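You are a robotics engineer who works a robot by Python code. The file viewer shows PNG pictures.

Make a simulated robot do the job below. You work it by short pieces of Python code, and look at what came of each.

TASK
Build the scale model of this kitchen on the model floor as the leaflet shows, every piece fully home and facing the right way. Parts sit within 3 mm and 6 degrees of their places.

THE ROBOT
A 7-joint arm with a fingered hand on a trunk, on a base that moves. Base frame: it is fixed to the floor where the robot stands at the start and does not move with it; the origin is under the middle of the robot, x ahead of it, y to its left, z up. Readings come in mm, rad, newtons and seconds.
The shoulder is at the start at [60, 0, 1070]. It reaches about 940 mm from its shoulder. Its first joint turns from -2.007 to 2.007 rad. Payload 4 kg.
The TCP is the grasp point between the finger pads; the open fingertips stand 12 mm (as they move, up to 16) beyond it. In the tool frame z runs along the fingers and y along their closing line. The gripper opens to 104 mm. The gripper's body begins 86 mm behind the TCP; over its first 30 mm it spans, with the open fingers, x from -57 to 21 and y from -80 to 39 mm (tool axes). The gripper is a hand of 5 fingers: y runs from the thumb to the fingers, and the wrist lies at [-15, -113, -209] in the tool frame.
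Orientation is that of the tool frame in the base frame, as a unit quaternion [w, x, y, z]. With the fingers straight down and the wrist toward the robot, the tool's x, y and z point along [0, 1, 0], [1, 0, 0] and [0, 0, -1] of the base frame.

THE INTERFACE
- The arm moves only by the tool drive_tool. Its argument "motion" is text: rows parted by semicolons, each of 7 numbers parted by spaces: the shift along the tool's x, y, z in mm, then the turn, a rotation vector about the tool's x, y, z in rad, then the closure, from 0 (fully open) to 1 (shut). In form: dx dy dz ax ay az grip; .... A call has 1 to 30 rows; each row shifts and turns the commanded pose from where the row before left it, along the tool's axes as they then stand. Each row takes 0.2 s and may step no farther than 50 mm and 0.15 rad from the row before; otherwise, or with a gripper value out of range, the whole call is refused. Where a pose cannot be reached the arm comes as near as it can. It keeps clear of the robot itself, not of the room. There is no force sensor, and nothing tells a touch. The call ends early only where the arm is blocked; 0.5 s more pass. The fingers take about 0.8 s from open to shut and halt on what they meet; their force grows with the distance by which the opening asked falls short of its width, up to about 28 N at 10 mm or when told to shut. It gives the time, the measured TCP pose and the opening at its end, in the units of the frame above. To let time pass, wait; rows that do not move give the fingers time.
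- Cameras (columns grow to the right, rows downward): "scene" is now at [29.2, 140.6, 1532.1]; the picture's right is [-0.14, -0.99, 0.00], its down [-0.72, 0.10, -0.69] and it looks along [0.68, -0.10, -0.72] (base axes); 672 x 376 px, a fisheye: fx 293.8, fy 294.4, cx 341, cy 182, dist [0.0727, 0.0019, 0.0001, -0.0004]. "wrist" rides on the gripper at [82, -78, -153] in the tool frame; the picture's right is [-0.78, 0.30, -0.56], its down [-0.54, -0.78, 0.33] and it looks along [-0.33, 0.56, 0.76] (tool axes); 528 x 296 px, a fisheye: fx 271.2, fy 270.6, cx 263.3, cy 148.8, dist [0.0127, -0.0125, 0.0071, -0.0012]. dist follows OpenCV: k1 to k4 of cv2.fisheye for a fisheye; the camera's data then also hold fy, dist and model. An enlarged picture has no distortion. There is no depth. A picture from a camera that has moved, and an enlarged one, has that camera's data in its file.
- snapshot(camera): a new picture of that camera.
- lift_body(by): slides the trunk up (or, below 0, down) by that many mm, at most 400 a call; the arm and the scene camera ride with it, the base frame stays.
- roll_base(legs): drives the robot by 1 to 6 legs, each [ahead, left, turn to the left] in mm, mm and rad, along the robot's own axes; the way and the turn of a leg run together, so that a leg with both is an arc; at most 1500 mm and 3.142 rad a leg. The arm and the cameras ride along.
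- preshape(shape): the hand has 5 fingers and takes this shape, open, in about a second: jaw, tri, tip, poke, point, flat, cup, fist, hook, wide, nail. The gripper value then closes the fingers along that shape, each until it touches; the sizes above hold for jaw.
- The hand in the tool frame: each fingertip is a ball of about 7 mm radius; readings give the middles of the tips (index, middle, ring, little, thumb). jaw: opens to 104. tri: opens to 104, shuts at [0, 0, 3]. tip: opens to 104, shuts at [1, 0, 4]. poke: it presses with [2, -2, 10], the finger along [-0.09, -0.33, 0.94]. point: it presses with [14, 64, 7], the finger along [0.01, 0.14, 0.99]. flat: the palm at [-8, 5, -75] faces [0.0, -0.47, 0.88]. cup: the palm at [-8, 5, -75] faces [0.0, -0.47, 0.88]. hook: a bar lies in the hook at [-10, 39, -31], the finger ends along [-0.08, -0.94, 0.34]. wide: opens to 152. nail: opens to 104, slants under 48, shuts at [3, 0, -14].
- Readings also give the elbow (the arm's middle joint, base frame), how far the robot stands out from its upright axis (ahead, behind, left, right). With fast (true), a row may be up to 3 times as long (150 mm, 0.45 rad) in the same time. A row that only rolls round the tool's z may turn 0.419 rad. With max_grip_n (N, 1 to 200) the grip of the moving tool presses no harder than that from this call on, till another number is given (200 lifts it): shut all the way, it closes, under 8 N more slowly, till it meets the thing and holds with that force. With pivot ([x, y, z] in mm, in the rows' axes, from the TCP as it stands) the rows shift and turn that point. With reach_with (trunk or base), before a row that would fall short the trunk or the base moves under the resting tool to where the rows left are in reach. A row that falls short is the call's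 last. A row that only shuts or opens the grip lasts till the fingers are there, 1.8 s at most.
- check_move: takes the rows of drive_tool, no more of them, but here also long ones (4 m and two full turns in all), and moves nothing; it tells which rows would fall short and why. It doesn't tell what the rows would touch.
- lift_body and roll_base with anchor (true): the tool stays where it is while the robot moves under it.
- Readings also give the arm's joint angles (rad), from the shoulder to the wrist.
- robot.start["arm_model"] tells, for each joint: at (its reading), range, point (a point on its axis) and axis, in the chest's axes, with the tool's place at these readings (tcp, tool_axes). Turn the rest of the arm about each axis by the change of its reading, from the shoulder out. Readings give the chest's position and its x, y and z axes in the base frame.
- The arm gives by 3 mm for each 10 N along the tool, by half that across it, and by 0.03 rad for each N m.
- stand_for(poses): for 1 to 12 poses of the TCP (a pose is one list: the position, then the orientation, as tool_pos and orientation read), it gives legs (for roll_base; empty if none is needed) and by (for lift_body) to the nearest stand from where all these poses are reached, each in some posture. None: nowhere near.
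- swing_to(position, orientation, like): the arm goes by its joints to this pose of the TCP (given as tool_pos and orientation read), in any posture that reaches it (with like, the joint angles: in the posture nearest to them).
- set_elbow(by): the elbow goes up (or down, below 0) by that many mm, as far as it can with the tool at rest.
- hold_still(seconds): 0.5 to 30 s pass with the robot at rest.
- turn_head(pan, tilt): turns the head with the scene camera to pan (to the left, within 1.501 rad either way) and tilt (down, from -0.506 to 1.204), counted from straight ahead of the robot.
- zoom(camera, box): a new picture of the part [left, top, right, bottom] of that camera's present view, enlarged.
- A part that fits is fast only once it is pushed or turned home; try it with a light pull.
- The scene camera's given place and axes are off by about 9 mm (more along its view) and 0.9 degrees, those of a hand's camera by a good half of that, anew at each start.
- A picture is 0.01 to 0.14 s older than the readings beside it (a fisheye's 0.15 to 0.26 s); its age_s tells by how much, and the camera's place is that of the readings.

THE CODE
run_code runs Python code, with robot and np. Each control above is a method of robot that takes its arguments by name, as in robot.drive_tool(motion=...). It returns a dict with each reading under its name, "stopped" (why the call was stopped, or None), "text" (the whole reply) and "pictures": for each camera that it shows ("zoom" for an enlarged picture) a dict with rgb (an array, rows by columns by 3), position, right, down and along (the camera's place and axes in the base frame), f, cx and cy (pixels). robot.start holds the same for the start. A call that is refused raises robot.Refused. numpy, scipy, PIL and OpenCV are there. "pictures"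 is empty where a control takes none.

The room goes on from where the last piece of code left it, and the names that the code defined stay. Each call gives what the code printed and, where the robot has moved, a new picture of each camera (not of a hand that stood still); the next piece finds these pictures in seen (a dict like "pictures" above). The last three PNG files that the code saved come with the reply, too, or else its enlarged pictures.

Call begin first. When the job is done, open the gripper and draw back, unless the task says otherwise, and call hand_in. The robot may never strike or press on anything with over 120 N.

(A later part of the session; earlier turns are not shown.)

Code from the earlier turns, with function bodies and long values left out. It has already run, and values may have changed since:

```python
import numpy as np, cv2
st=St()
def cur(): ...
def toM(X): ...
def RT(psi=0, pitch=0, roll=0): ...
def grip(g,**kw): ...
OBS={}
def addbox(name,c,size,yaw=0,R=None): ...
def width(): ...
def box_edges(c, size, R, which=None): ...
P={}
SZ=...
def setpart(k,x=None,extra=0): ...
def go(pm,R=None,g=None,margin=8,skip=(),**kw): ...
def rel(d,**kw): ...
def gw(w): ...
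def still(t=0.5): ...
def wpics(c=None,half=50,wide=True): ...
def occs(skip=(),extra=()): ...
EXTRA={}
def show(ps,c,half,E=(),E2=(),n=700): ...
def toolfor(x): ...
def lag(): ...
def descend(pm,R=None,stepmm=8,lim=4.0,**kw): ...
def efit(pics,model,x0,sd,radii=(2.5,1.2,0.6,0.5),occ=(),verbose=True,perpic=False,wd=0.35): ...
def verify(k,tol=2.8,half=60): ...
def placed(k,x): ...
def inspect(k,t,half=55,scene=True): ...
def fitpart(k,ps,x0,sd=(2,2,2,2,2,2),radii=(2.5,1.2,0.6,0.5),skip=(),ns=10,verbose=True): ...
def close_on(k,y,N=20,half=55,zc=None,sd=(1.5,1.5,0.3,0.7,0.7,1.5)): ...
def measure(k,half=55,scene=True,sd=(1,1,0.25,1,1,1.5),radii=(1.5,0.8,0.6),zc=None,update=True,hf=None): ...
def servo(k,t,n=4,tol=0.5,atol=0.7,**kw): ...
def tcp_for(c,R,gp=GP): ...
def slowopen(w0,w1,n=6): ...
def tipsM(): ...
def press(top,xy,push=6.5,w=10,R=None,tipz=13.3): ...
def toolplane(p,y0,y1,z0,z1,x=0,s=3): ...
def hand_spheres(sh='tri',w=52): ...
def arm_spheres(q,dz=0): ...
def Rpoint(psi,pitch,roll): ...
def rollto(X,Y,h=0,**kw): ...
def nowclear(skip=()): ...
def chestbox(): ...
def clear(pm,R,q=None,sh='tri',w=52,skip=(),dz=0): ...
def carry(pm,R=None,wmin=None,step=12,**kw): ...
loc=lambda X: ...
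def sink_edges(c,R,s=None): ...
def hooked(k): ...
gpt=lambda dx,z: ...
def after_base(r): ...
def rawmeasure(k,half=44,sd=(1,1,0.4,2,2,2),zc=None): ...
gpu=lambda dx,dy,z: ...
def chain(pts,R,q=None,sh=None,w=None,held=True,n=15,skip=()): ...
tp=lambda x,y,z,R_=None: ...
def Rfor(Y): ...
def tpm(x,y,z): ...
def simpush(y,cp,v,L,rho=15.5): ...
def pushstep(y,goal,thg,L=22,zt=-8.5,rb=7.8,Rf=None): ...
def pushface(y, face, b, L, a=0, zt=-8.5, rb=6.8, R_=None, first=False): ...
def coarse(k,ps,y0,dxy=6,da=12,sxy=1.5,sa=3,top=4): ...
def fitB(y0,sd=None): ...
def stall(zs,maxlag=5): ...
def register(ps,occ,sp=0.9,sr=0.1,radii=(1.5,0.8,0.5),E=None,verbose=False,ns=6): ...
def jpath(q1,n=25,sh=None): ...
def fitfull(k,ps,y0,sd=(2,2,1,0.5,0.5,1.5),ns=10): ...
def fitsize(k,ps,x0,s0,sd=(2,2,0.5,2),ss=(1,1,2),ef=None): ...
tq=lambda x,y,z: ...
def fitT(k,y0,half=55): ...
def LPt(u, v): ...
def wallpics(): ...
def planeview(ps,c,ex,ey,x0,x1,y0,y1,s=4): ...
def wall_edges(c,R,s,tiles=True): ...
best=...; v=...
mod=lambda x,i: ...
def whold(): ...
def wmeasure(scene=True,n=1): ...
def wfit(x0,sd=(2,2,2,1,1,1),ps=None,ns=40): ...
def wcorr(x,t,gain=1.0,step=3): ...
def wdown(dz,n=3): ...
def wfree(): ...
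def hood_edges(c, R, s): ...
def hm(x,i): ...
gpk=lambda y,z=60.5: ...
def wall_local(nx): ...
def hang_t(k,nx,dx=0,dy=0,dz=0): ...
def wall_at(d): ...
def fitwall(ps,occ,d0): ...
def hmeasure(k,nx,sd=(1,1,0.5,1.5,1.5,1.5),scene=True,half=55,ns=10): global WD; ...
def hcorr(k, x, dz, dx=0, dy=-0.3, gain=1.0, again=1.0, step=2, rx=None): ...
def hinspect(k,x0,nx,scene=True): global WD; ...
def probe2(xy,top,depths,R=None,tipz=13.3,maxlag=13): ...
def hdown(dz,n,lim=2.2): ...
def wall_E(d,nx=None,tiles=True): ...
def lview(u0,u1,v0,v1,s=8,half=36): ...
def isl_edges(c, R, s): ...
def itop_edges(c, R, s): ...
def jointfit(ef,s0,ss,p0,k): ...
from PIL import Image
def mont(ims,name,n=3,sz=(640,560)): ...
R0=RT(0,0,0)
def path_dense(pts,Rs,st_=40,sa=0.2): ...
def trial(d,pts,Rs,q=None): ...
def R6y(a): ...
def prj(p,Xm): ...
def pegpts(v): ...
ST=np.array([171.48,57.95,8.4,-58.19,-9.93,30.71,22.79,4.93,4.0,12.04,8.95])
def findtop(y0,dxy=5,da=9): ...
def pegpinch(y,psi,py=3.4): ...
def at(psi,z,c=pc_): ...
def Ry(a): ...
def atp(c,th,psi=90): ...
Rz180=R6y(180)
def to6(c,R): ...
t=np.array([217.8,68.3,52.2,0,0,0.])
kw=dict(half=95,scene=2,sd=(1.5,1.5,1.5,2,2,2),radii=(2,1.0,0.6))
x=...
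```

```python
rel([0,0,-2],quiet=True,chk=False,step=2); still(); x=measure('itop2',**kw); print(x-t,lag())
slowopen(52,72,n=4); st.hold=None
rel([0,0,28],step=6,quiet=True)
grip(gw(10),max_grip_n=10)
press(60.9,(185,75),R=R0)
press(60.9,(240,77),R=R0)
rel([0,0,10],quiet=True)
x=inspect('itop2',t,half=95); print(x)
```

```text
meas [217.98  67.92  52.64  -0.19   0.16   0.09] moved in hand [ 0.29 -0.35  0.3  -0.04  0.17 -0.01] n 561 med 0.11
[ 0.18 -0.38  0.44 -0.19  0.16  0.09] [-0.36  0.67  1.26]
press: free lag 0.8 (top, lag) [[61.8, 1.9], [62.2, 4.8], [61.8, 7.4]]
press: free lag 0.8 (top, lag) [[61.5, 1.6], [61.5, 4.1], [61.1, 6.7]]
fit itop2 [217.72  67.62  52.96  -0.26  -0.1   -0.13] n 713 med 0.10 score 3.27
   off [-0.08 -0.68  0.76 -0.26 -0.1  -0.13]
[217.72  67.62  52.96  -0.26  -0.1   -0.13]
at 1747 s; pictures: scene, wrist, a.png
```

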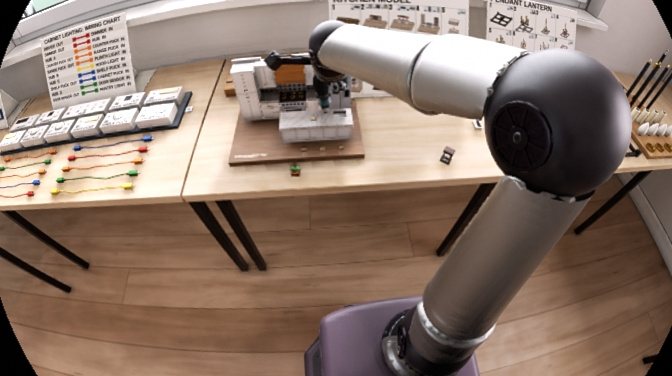

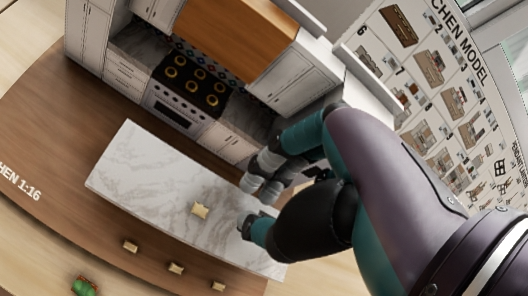

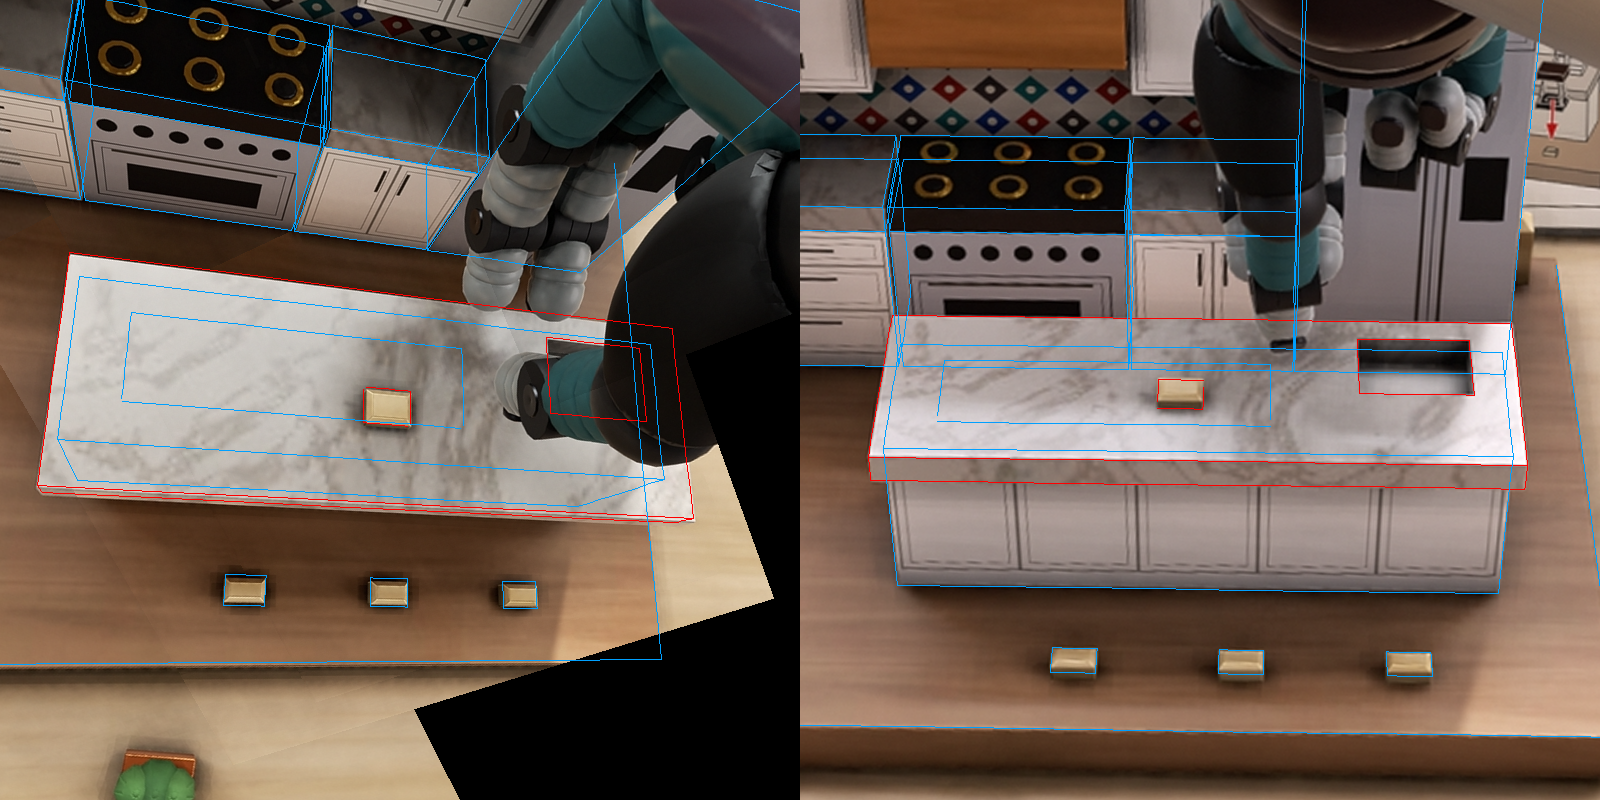

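```python
ST[2]=8.8; SZ['itop2']=(171.5,58,8.8)
placed('itop2',np.array([217.8,67.9,52.4,0,0,0]))
grip(gw(45))
cc=np.array([163,-27,-5.])
CV=[]
for p_,psi in [([235,20,130],0),([200,-20,60],0),([163,-50,60],45),([150,-40,60],-40)]:
    R=RT(psi,0,0)
    if p_[2]<100 and len(CV)==1: go([p_[0],p_[1],130],R,quiet=True)
    go(p_,R,quiet=True); still()
    ps=wpics(cc,24,wide=True)
    register(ps,occs(skip=('cactus',)),verbose=True)
    CV.append(ps)
mont([show(ps[-1:],cc,22,n=600) for ps in CV],'a.png',n=2,sz=(600,600))
```

```text
reg [ 0.41  0.18 -0.7  -0.08  0.1   0.1 ] n 1752 med 0.14 score 2.97
reg [ 0.69  0.43  0.55  0.07 -0.03 -0.07] n 778 med 0.14 score 3.07
reg [-0.89  0.78  0.86  0.03 -0.1   0.01] n 136 med 0.09 score 2.85
reg [-0.07  1.78  0.85  0.03  0.13  0.08] n 623 med 0.14 score 2.65
at 1759 s; pictures: scene, wrist, a.png
```

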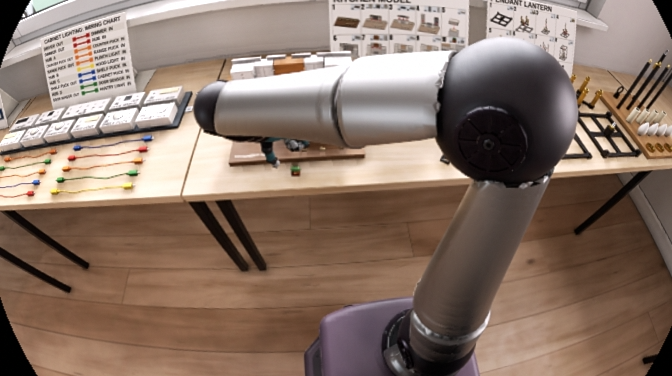

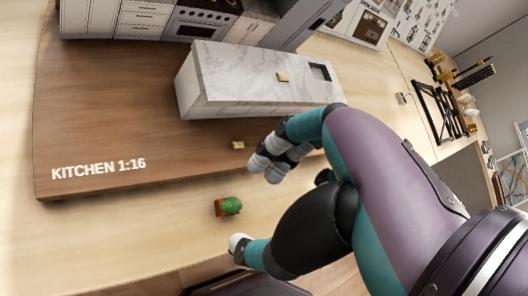

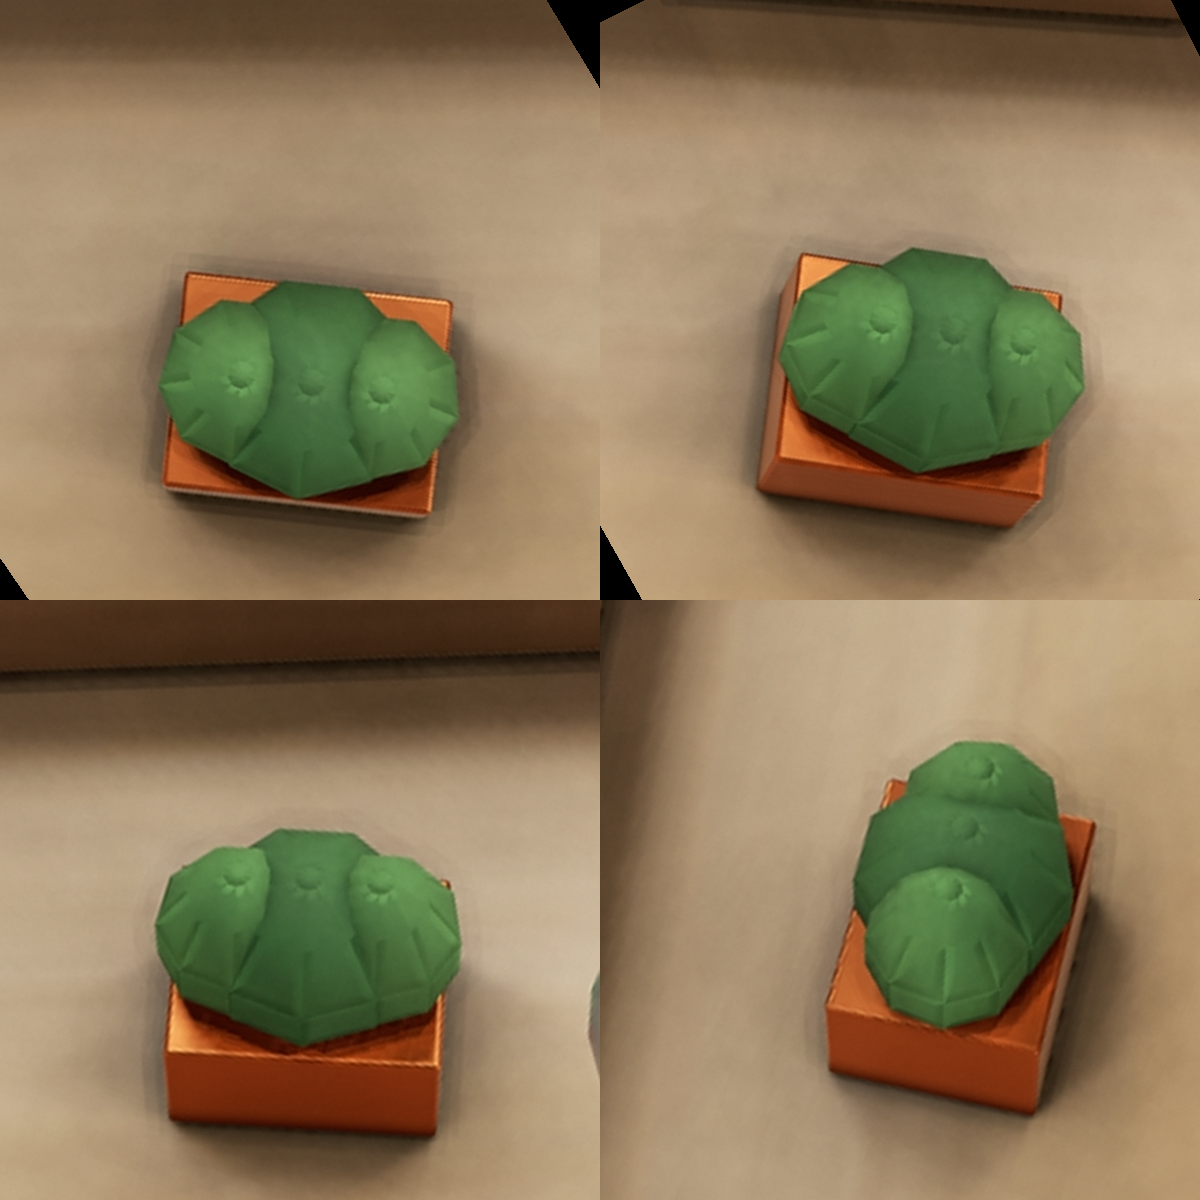

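```python
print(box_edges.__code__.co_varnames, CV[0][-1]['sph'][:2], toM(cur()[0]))
def pot_edges(c,R,s):
    E=box_edges(c,R,s[:3]) if box_edges.__code__.co_argcount==3 else box_edges(c,R,*s[:3])
    return E
print(pot_edges(np.zeros(3),np.eye(3),np.array([20.,16,10]))[:5])
ps=[v[-1] for v in CV]
best=None
for dx in (-2,0,2):
  for dy in (-2,0,2):
    for h in (9,11,13):
        xx=efit(ps,lambda v:pot_edges(np.r_[v[:2],-18],R6y(v[2]),v[3:]),np.array([163+dx,-33+dy,-3,20.5,16.3,h]),(3,3,4,1,1,2),radii=(2.5,1.2,0.6,0.5),verbose=False)
        sc=efit.med/len(efit.r)
        if best is None or sc<best[0]: best=(sc,xx,efit.med,len(efit.r))
print(best)
v=best[1]
mont([show([p],np.r_[v[:2],-8],20,pot_edges(np.r_[v[:2],-18],R6y(v[2]),v[3:]),n=600) for p in ps],'a.png',n=2,sz=(600,600))
```

```text
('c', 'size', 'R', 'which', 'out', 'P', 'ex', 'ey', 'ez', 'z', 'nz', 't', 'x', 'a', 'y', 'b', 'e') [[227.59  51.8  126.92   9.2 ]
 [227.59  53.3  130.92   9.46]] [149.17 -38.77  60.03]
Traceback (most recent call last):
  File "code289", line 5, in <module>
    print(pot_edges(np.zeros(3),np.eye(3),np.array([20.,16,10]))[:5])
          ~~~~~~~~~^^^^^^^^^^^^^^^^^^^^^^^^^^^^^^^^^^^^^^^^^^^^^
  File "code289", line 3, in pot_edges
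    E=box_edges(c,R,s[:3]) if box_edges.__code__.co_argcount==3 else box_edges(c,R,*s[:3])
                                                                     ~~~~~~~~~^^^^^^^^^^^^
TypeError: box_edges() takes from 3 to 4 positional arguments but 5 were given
at 1759 s; pictures: none, as the robot has not moved
```

```python
def pot_edges(c,R,s):
    out=[]
    for e in box_edges(c,s[:3],R):
        a,b=e[0],e[1]
        if e[4][0]=='t':
            out.append((a,a+(b-a)*0.2,*e[2:])); out.append((a+(b-a)*0.8,b,*e[2:]))
        else: out.append(e)
    return out
ps=[v[-1] for v in CV]
best=None
for dx in (-2,0,2):
  for dy in (-2,0,2):
    for h in (9,11,13):
        xx=efit(ps,lambda v:box_edges(np.r_[v[:2],-18],v[3:],R6y(v[2])),np.array([163+dx,-33+dy,-3,20.5,16.3,h]),(3,3,4,1,1,2),radii=(2.5,1.2,0.6,0.5),verbose=False)
        sc=efit.med/len(efit.r)
        if best is None or sc<best[0]: best=(sc,xx,efit.med,len(efit.r))
print(best)
v=best[1]
mont([show([p],np.r_[v[:2],-8],20,box_edges(np.r_[v[:2],-18],v[3:],R6y(v[2])),n=600) for p in ps],'a.png',n=2,sz=(600,600))
```

```text
(np.float64(0.00037097902374562424), array([163.93, -32.05,  -5.86,  20.68,  15.41,  12.09]), np.float64(0.11092272809994165), 299)
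at 1759 s; pictures: a.png
```

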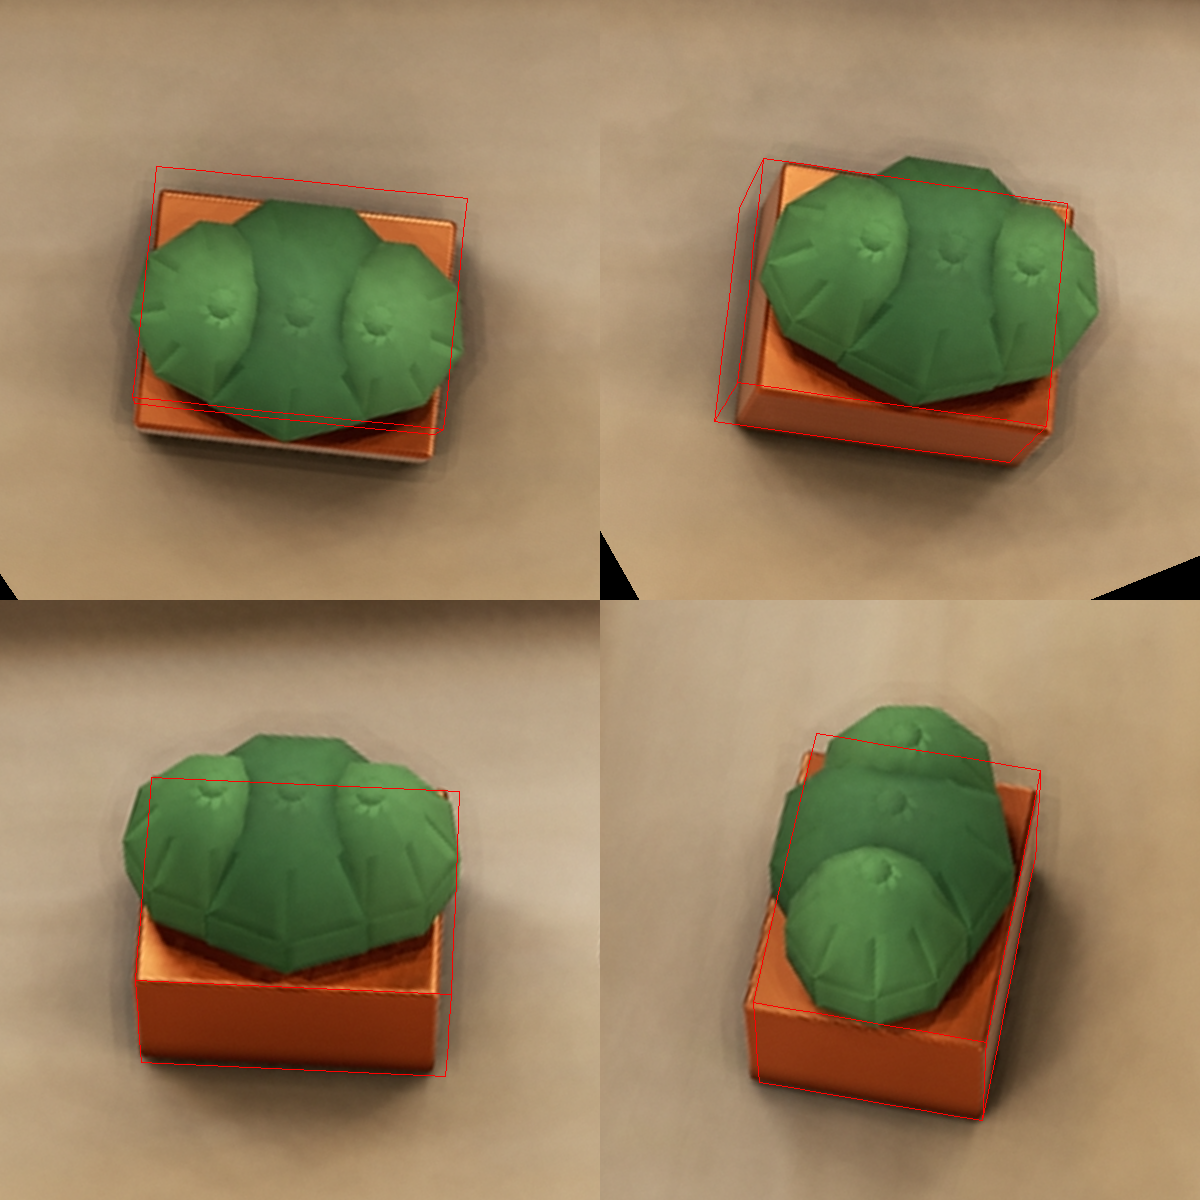

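```python
ims=[]
for p in ps:
    best=None
    for dx in (-1.5,0,1.5):
      for dy in (-1.5,0,1.5):
        xx=efit([p],lambda v:pot_edges(np.r_[v[:2],-18],R6y(v[2]),v[3:]),np.array([164+dx,-32.8+dy,-5.8,20,16,11]),(3,3,2,0.7,0.7,1.5),radii=(1.5,0.8,0.5),verbose=False)
        sc=efit.med/len(efit.r)
        if best is None or sc<best[0]: best=(sc,xx,efit.med,len(efit.r))
    print(best[1:]); v=best[1]
    ims.append(show([p],np.r_[v[:2],-8],20,pot_edges(np.r_[v[:2],-18],R6y(v[2]),v[3:]),n=600))
mont(ims,'a.png',n=2,sz=(600,600))
```

```text
(array([163.74, -33.96,  -5.98,  19.62,  16.09,  10.91]), np.float64(0.027921475942357138), 32)
(array([165.02, -32.07,  -5.97,  19.64,  15.62,  11.27]), np.float64(0.038971248031984304), 76)
(array([163.5 , -31.69,  -6.14,  19.75,  15.93,  11.93]), np.float64(0.047230464066653974), 55)
(array([164.33, -31.62,  -5.69,  20.42,  16.  ,  11.1 ]), np.float64(0.051568909844467596), 73)
at 1759 s; pictures: a.png
```

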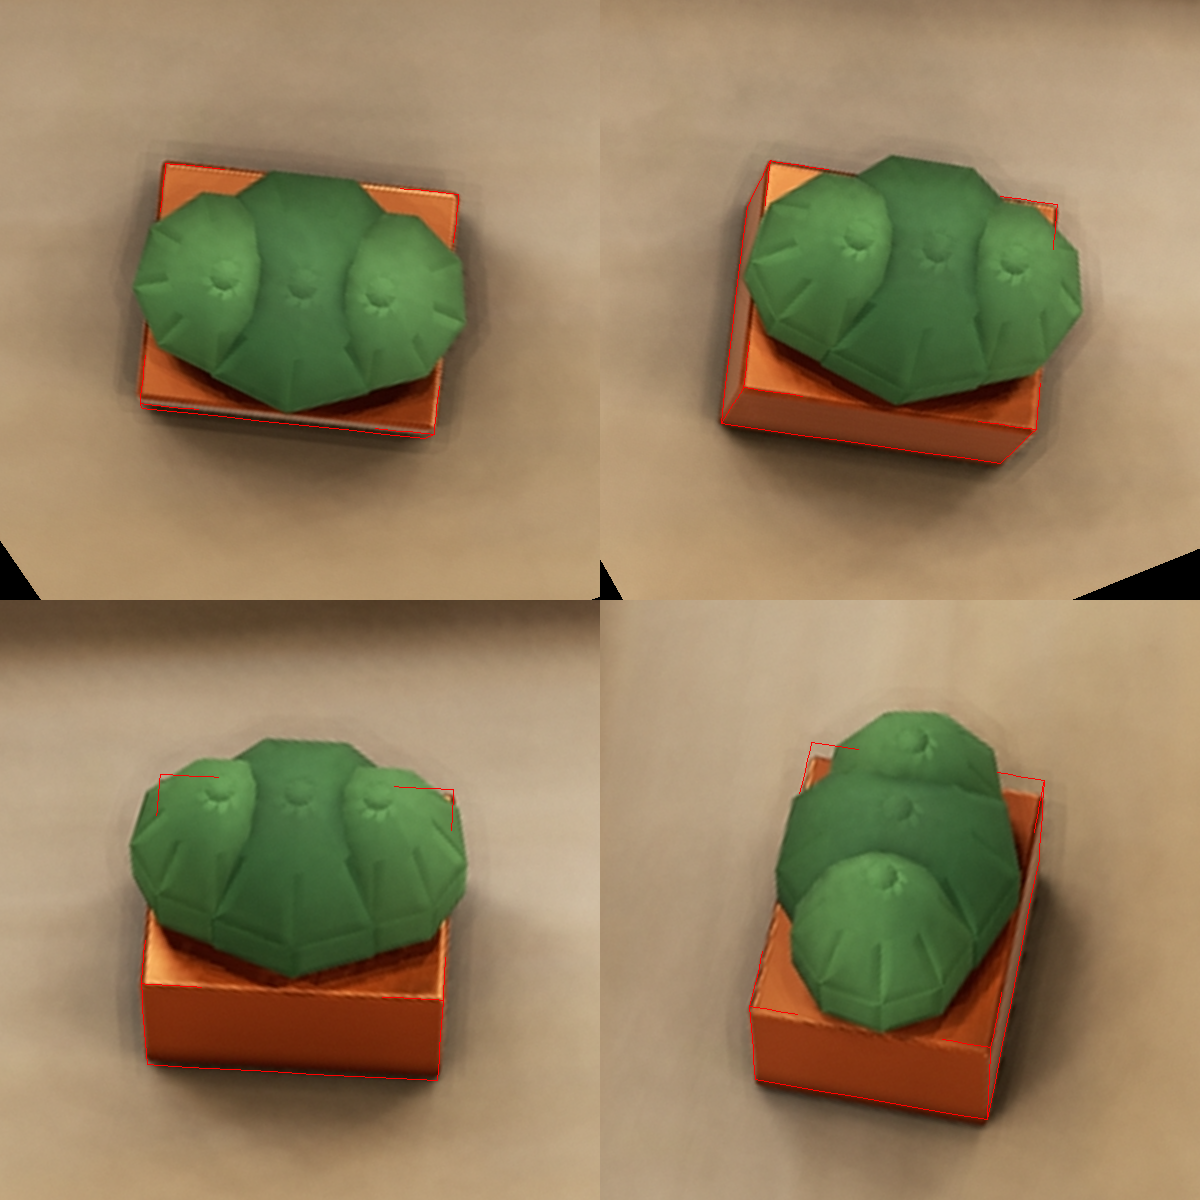

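```python
SZ['cactus']=(19.7,15.9,11.3); EXTRA['cactus']=lambda c,R: pot_edges(c,R,np.array(SZ['cactus']))
setpart('cactus',[164.2,-32.2,-18,-6,19.7,15.9,11.3]); addbox('cacplant',[164.2,-32.2,0],(21,15,14),-6)
go([170,-40,140],R0,quiet=True)
go([450,30,140],R0,quiet=True)
go([660,150,130],RT(0,0,0)); still()
w=robot.snapshot(camera='wrist')['pictures']['wrist']
Image.fromarray(w['rgb']).resize((1056,592)).save('a.png')
```

```text
at [660.2 149.4 127.5] err [ 0.2 -0.6 -2.5] rot [-0.2  0.4  0. ] w 43.7 q [ 0.58  0.61 -0.01  1.02  0.41  0.99 -0.71]
at 1765 s; pictures: scene, wrist, a.png
```

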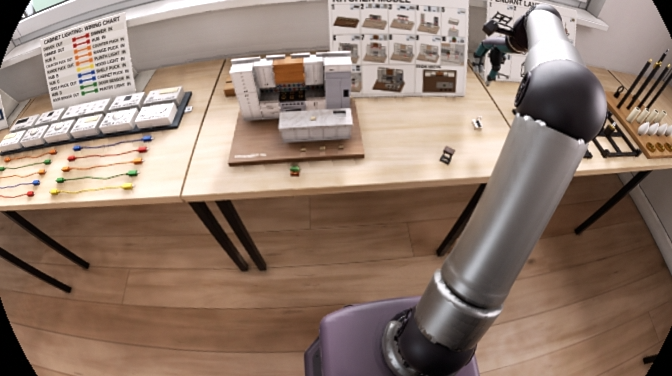

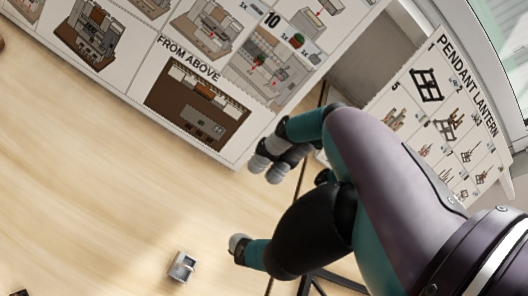

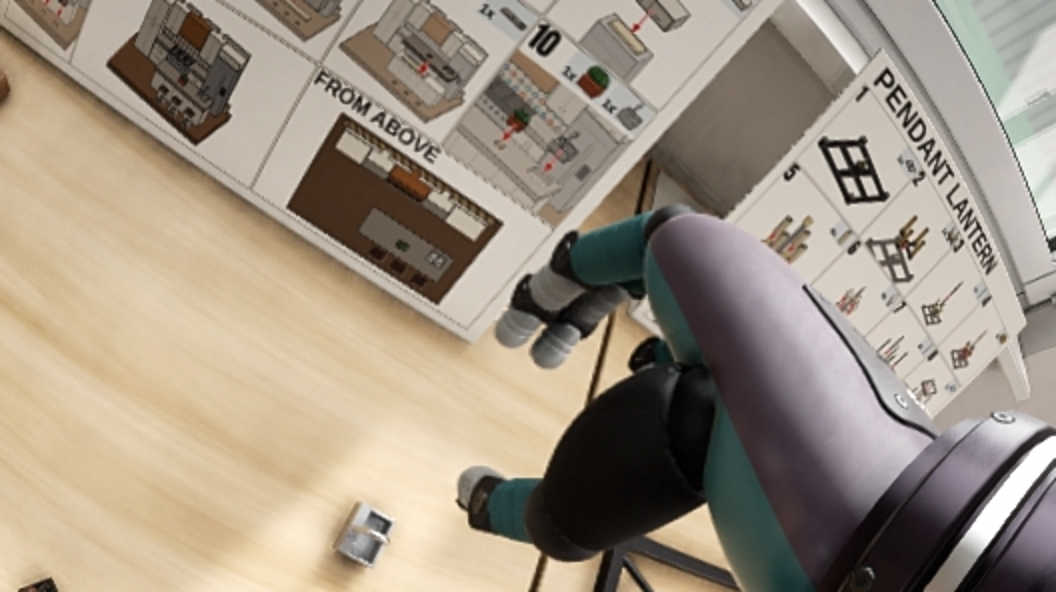

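```python
ims=[]
for box in [(282,22,328,68),(243,45,293,95),(185,103,231,149),(160,245,206,291)]:
    z=robot.zoom(camera='wrist',box=list(box))['pictures']['zoom']['rgb']
    ims.append(Image.fromarray(z).resize((900,900),Image.LANCZOS).rotate(35 if box[1]<200 else 0,Image.BICUBIC))
mont(ims,'a.png',n=2,sz=(900,900))
```

```text
at 1765 s; pictures: a.png
```

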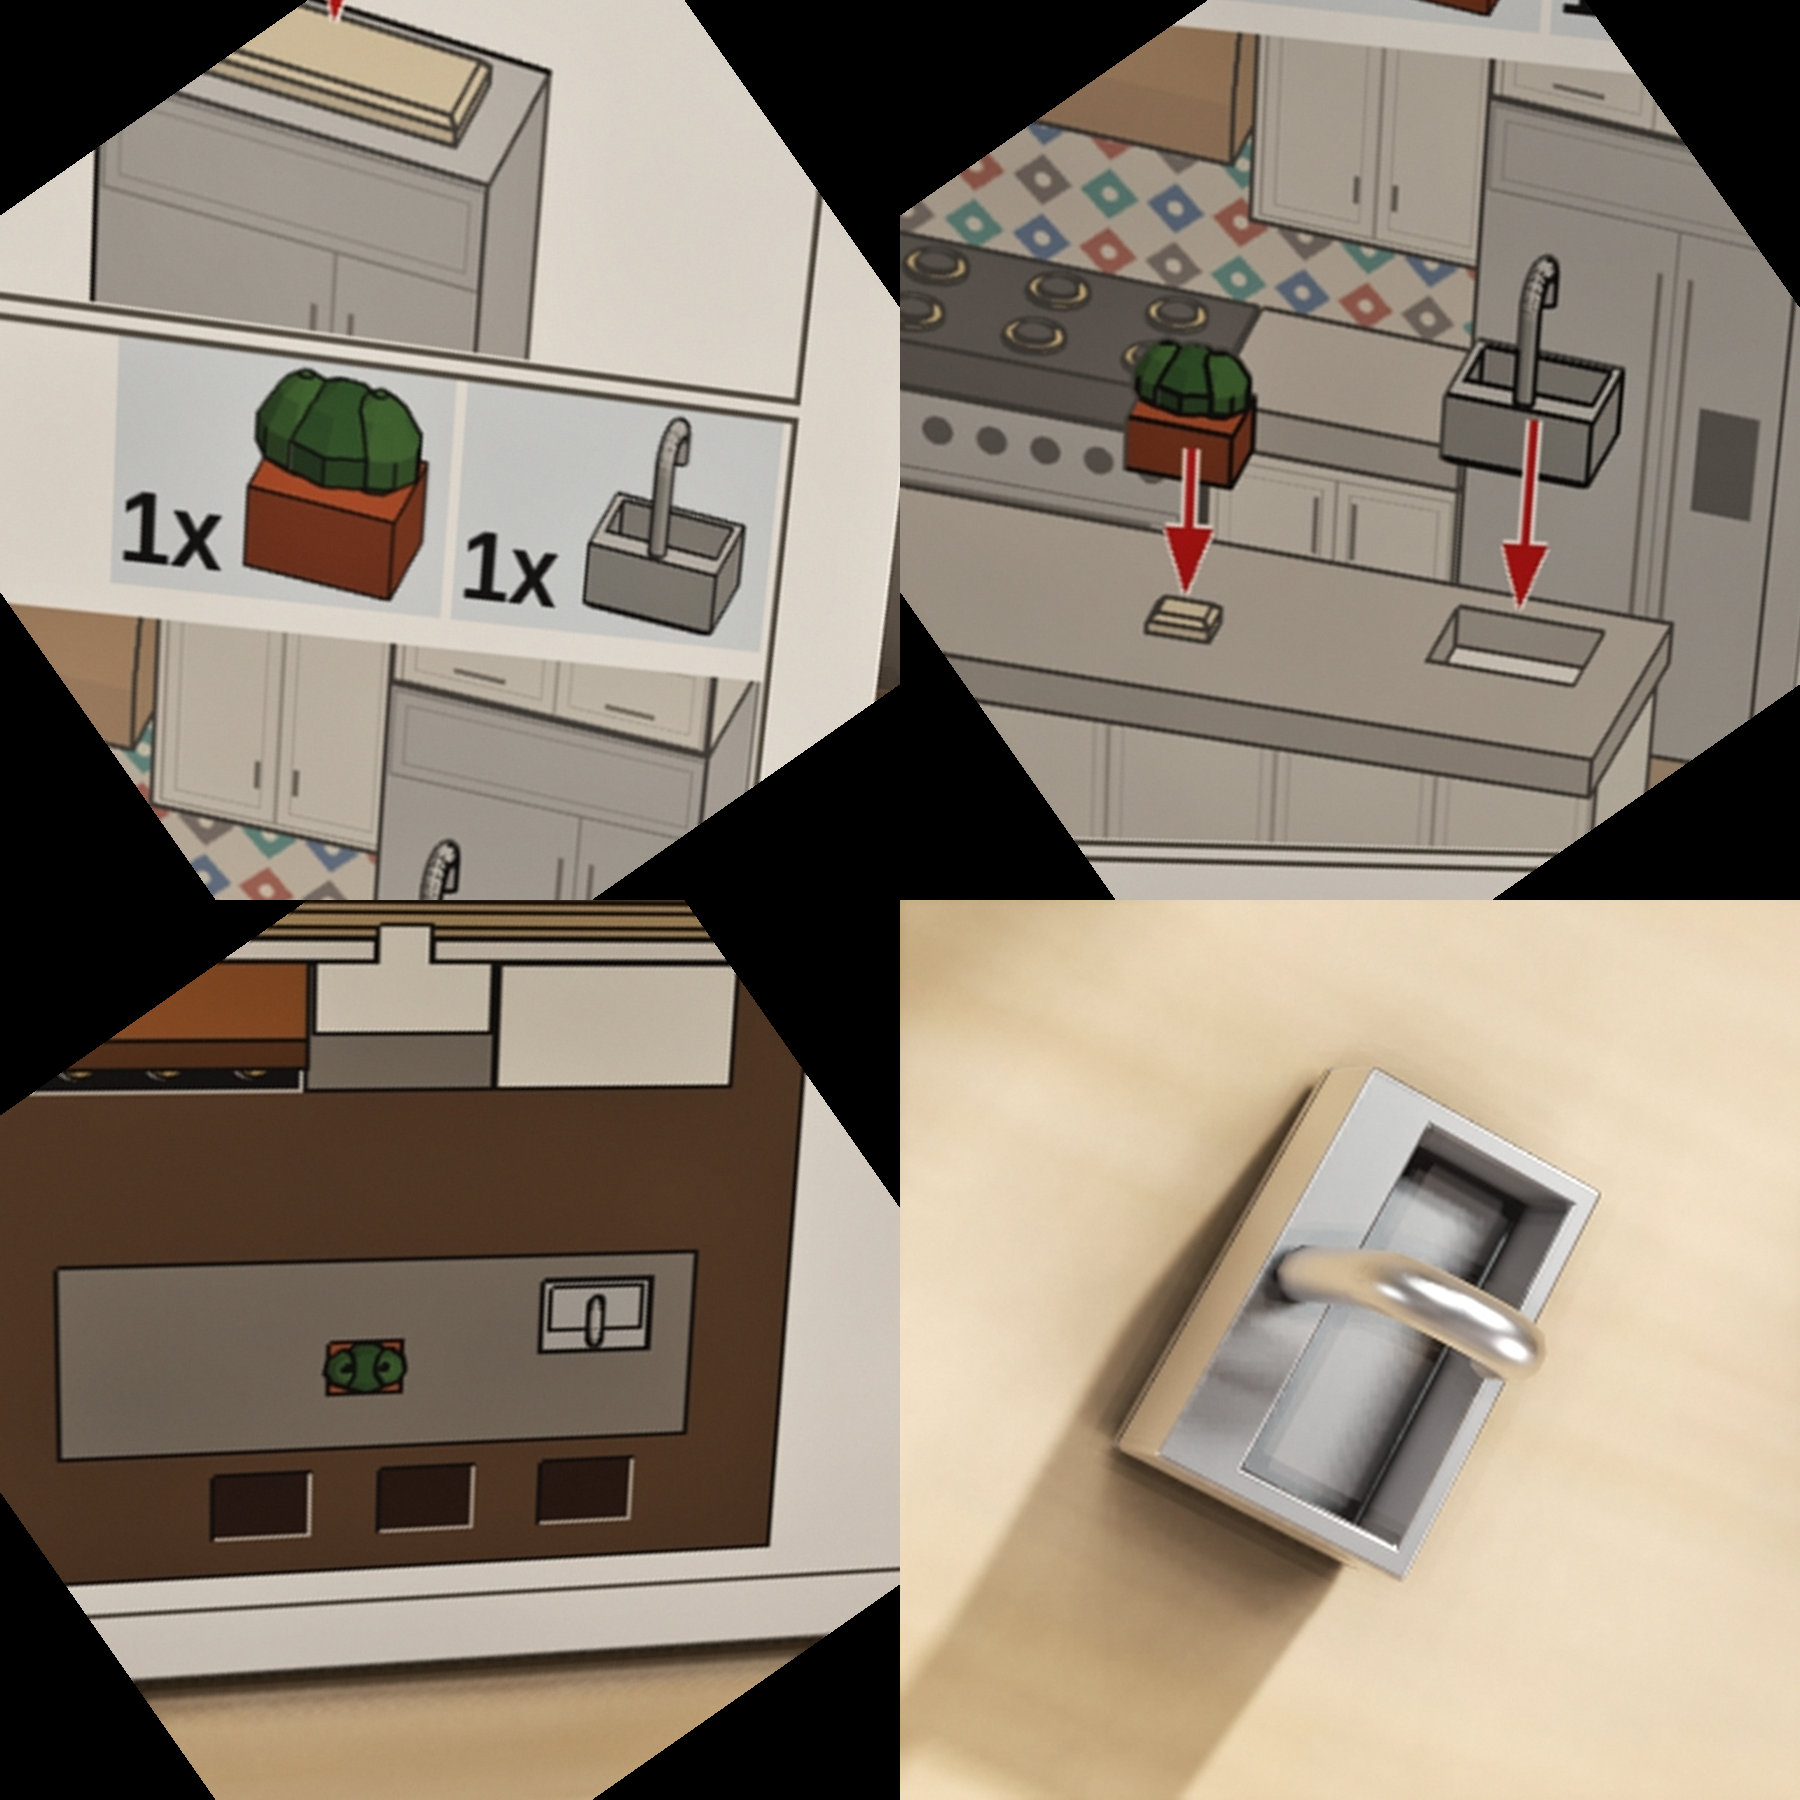

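```python
_sk=EXTRA['sink']
EXTRA['sink2']=lambda c,R: _sk(c,R@Rz180); SZ['sink2']=tuple(float(a) for a in SZ['sink'])
setpart('sink2',[670.25,99.96,-18,-94.94,*SZ['sink2']]); OBS.pop('sink',None); P.pop('sink',None)
Rk=RT(-94.94,0,0)
pg=tcp_for(np.array([670.25,99.96,-18+10.8]),Rk); print(pg)
chain([pg+[0,0,110],pg+[0,0,45],pg],[Rk,Rk,Rk],w=44,held=False,skip=('sink2',))
go(pg+[0,0,110],Rk); go(pg+[0,0,45],Rk)
y=verify('sink2',half=30,tol=4); print(y); verify.I.save('a.png')
```

```text
[670.22  99.66  -3.5 ]
[670.22  99.66  41.5 ] e 0.000 [(19.8, 'thumb', 'tap'), (19.9, 'fing', 'tap'), (48.3, 'fing', 'table')] held None q [-0.12  0.79 -0.84  1.2  -0.04  1.08  1.22]
[670.22  99.66  -3.5 ] e 0.000 [(3.3, 'fing', 'table'), (4.3, 'thumb', 'table'), (14.2, 'thumb', 'tap')] held None q [-0.13  0.84 -0.83  1.26 -0.03  0.99  1.25]
at [670.4  98.8 106.2] err [ 0.2 -0.8 -0.3] rot [-0.2  0.  -0.2] w 43.7 q [-0.07  0.72 -0.8   1.08 -0.1   1.23  1.18]
at [669.2  99.8  43.4] err [-1.   0.2  1.9] rot [-0.2  0.  -0.2] w 43.7 q [-0.1   0.77 -0.79  1.2  -0.09  1.09  1.24]
fit sink2 [671.74  97.81 -21.13   0.     0.   -94.58] n 111 med 0.04 score 2.45
[671.74  97.81 -21.13   0.     0.   -94.58]
at 1770 s; pictures: scene, wrist, a.png
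```

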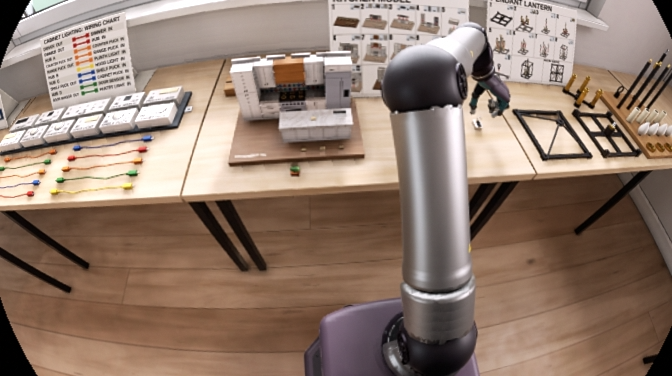

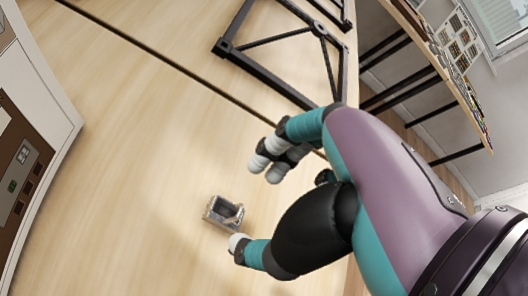

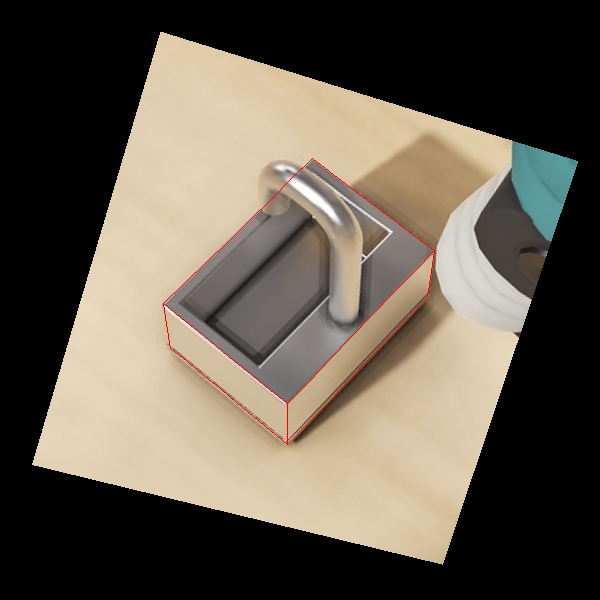

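```python
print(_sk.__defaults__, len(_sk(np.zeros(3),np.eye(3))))
for e in _sk(np.zeros(3),np.eye(3)): print(np.round(e[0],1),np.round(e[1],1),e[4])
ps=verify.ps
y=fitpart('sink2',ps,np.array([670.7,99,-18,0,0,-94.6]),sd=(2,2,0.02,0,0,2))
Rk=RT(y[5],0,0)
pg=tcp_for(np.r_[y[:2],-18+11.0],Rk); print(pg)
descend(pg,Rk,lim=4); still(); print(toM(cur()[0])-pg, tipsM())
```

```text
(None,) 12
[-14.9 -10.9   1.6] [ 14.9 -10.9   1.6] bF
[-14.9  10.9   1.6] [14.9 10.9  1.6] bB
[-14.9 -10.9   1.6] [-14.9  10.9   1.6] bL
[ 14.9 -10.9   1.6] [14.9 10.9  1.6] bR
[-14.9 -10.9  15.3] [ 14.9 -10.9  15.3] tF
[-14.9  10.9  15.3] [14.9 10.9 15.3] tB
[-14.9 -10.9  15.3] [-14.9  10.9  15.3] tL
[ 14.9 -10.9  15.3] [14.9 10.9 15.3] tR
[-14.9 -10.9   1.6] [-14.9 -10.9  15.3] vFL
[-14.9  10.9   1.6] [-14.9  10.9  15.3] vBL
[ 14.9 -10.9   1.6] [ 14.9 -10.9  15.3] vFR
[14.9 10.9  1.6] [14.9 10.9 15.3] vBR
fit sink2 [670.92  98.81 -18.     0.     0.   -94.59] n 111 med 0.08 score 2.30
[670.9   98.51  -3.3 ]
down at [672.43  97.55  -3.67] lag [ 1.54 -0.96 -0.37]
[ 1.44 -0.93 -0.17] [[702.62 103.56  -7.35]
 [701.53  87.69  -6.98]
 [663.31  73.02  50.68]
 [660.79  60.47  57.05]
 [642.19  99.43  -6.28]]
at 1776 s; pictures: scene, wrist
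```

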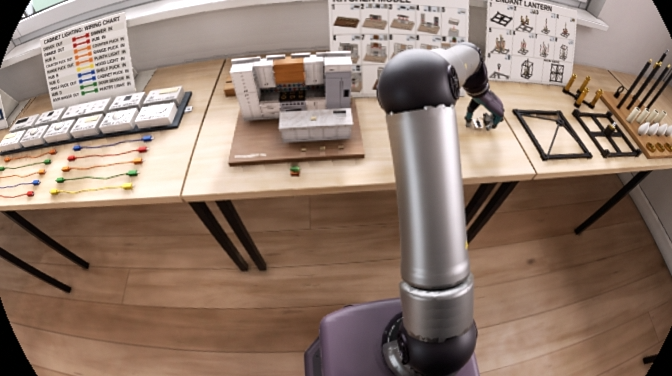

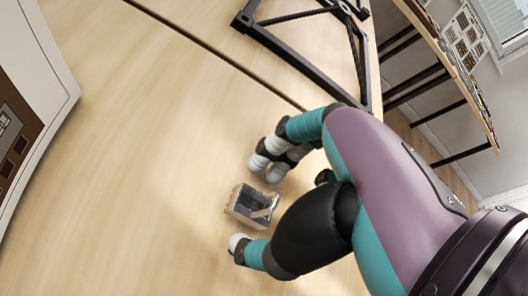

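```python
rel([-1.4,0.8,-1.3],quiet=True,step=2,chk=False); still(); print(toM(cur()[0])-pg,lag())
x=close_on('sink2',y,N=10,half=30,sd=(1.5,1.5,0.6,2,2,2)); OBS.pop('tap',None); print(x,tipsM())
rel([0,0,7],step=3,quiet=True); still(); print(width(),lag())
for i in range(3):
    x=rawmeasure('sink2',half=30); print(x,width(),st.r['fingertips'][0],st.r['fingertips'][1],st.r['fingertips'][4]); still(4)
rawmeasure.I.save('a.png')
```

```text
[-0.66  0.54 -1.67] [ 0.74 -0.26 -0.37]
w 17.1 [[8.7, 12.5, 3.9], [-9.1, 15.1, 3.8], [-25.1, -7.0, -54.2], [-37.8, -8.5, -60.6], [-0.1, -20.1, 3.8]]
fit sink2 [668.33  99.37 -17.58  -0.73   1.19 -92.58] n 65 med 0.03 score 2.76
[668.33  99.37 -17.58  -0.73   1.19 -92.58] [[683.57 108.23  -7.6 ]
 [684.73  90.28  -7.55]
 [661.61  75.96  50.5 ]
 [659.12  63.41  56.87]
 [650.37 102.09  -7.39]]
15.9 [ 0.09 -0.4  -0.27]
fit sink2 [668.7  100.4  -12.48  -2.35  -0.1  -90.66] n 67 med 0.03 score 2.70
[668.7  100.4  -12.48  -2.35  -0.1  -90.66] 15.9 [8.7, 12.5, 3.9] [-8.4, 14.2, 4.9] [-0.1, -17.8, 3.0]
fit sink2 [668.6  101.08 -12.75  -0.52   0.31 -92.29] n 66 med 0.03 score 2.66
[668.6  101.08 -12.75  -0.52   0.31 -92.29] 15.0 [9.6, 12.9, 3.5] [-8.5, 13.8, 2.9] [1.0, -18.8, 2.4]
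fit sink2 [668.64 100.89 -12.78  -0.59   0.47 -91.51] n 64 med 0.03 score 2.69
[668.64 100.89 -12.78  -0.59   0.47 -91.51] 15.0 [9.6, 12.9, 3.5] [-8.5, 13.8, 2.9] [0.1, -18.8, 3.5]
at 1792 s; pictures: scene, wrist, a.png
```

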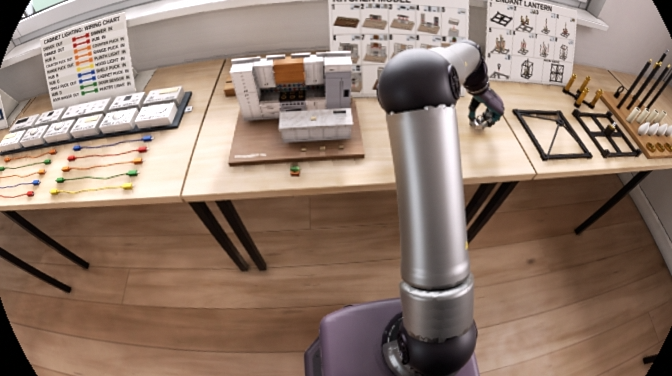

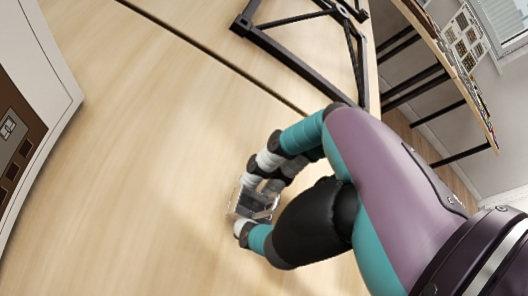

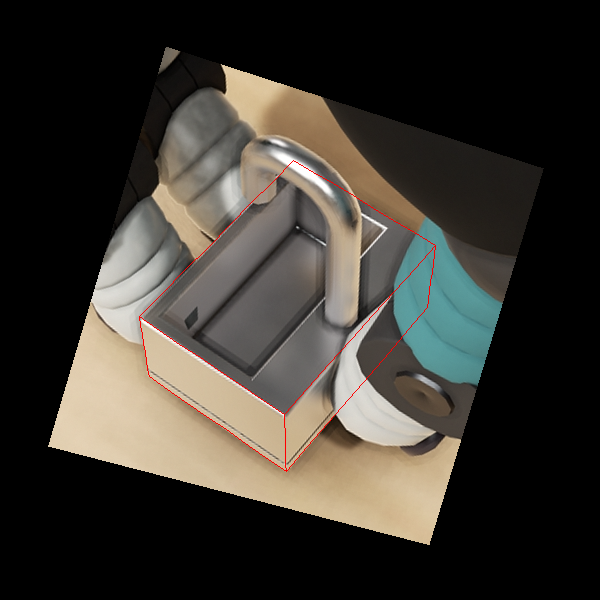

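```python
t=np.array([276.0,77.8,52.4,0,0,0.])
p0,R0_=toolfor(np.r_[x[:2],20,0,0,x[5]]); p1,R1=toolfor(np.array([450,80,20,0,0,0.])); p1b,_=toolfor(np.array([400,78,78,0,0,0.])); p2,R2=toolfor(t+[0,0,24,0,0,0])
chain([p0,p1,p1b,p2],[R0_,R1,R1,R2],skip=('itop2','island'))
carry(p0,R0_,step=10); carry(p1,R1,step=16); carry(p1b,R1,step=14); carry(p2,R2,step=14)
still(); kw=dict(half=32,scene=2,sd=(1.5,1.5,1.5,2,2,2),radii=(2,1.0,0.6))
x=measure('sink2',**kw); print(x,lag())
```

```text
[449.74  81.    32.99] e 0.000 [(39.8, 'fing', 'table'), (40.6, 'thumb', 'table'), (66.6, 'thumb', 'stoolC')] held (69.6, 'stoolC') q [ 0.2   0.26 -0.01  1.81  0.21  0.42 -0.33]
[399.74  79.    90.99] e 0.000 [(49.5, 'fing', 'table'), (50.3, 'thumb', 'table'), (78.3, 'palm', 'top')] held (92.7, 'floor') q [ 0.04  0.16 -0.04  1.75  0.02  0.57 -0.06]
[275.74  78.8   89.39] e 0.000 [(22.7, 'fing', 'fridge'), (24.5, 'fing', 'top'), (28.7, 'palm', 'top')] held (57.3, 'fridge') q [-0.27  0.2  -0.04  1.71 -0.31  0.62  0.47]
at [670.5 101.4  33.1] err [0.9 0.2 0.1] rot [-0.   0.3  0. ] w 14.6 q [-0.09  0.78 -0.78  1.21 -0.1   1.07  1.22]
at [449.8  80.   33.3] err [ 0.1 -1.   0.3] rot [-0.1 -0.1 -0. ] w 16.4 q [ 0.2   0.26 -0.01  1.81  0.2   0.42 -0.33]
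at [401.9  78.5  91.4] err [ 2.1 -0.5  0.4] rot [ 0.1 -0.1 -0.1] w 15.9 q [ 0.04  0.16 -0.05  1.75  0.03  0.57 -0.07]
at [276.6  78.6  88.7] err [ 0.9 -0.2 -0.7] rot [ 0.1 -0.1 -0.1] w 15.8 q [-0.26  0.19 -0.04  1.72 -0.31  0.62  0.47]
meas [276.47  75.55  76.03   0.69  -1.12   1.92] moved in hand [-0.17  0.18  0.72  0.38 -0.21  0.81] n 152 med 0.11
[276.47  75.55  76.03   0.69  -1.12   1.92] [ 0.78 -0.22 -0.66]
at 1806 s; pictures: scene, wrist, a.png
```

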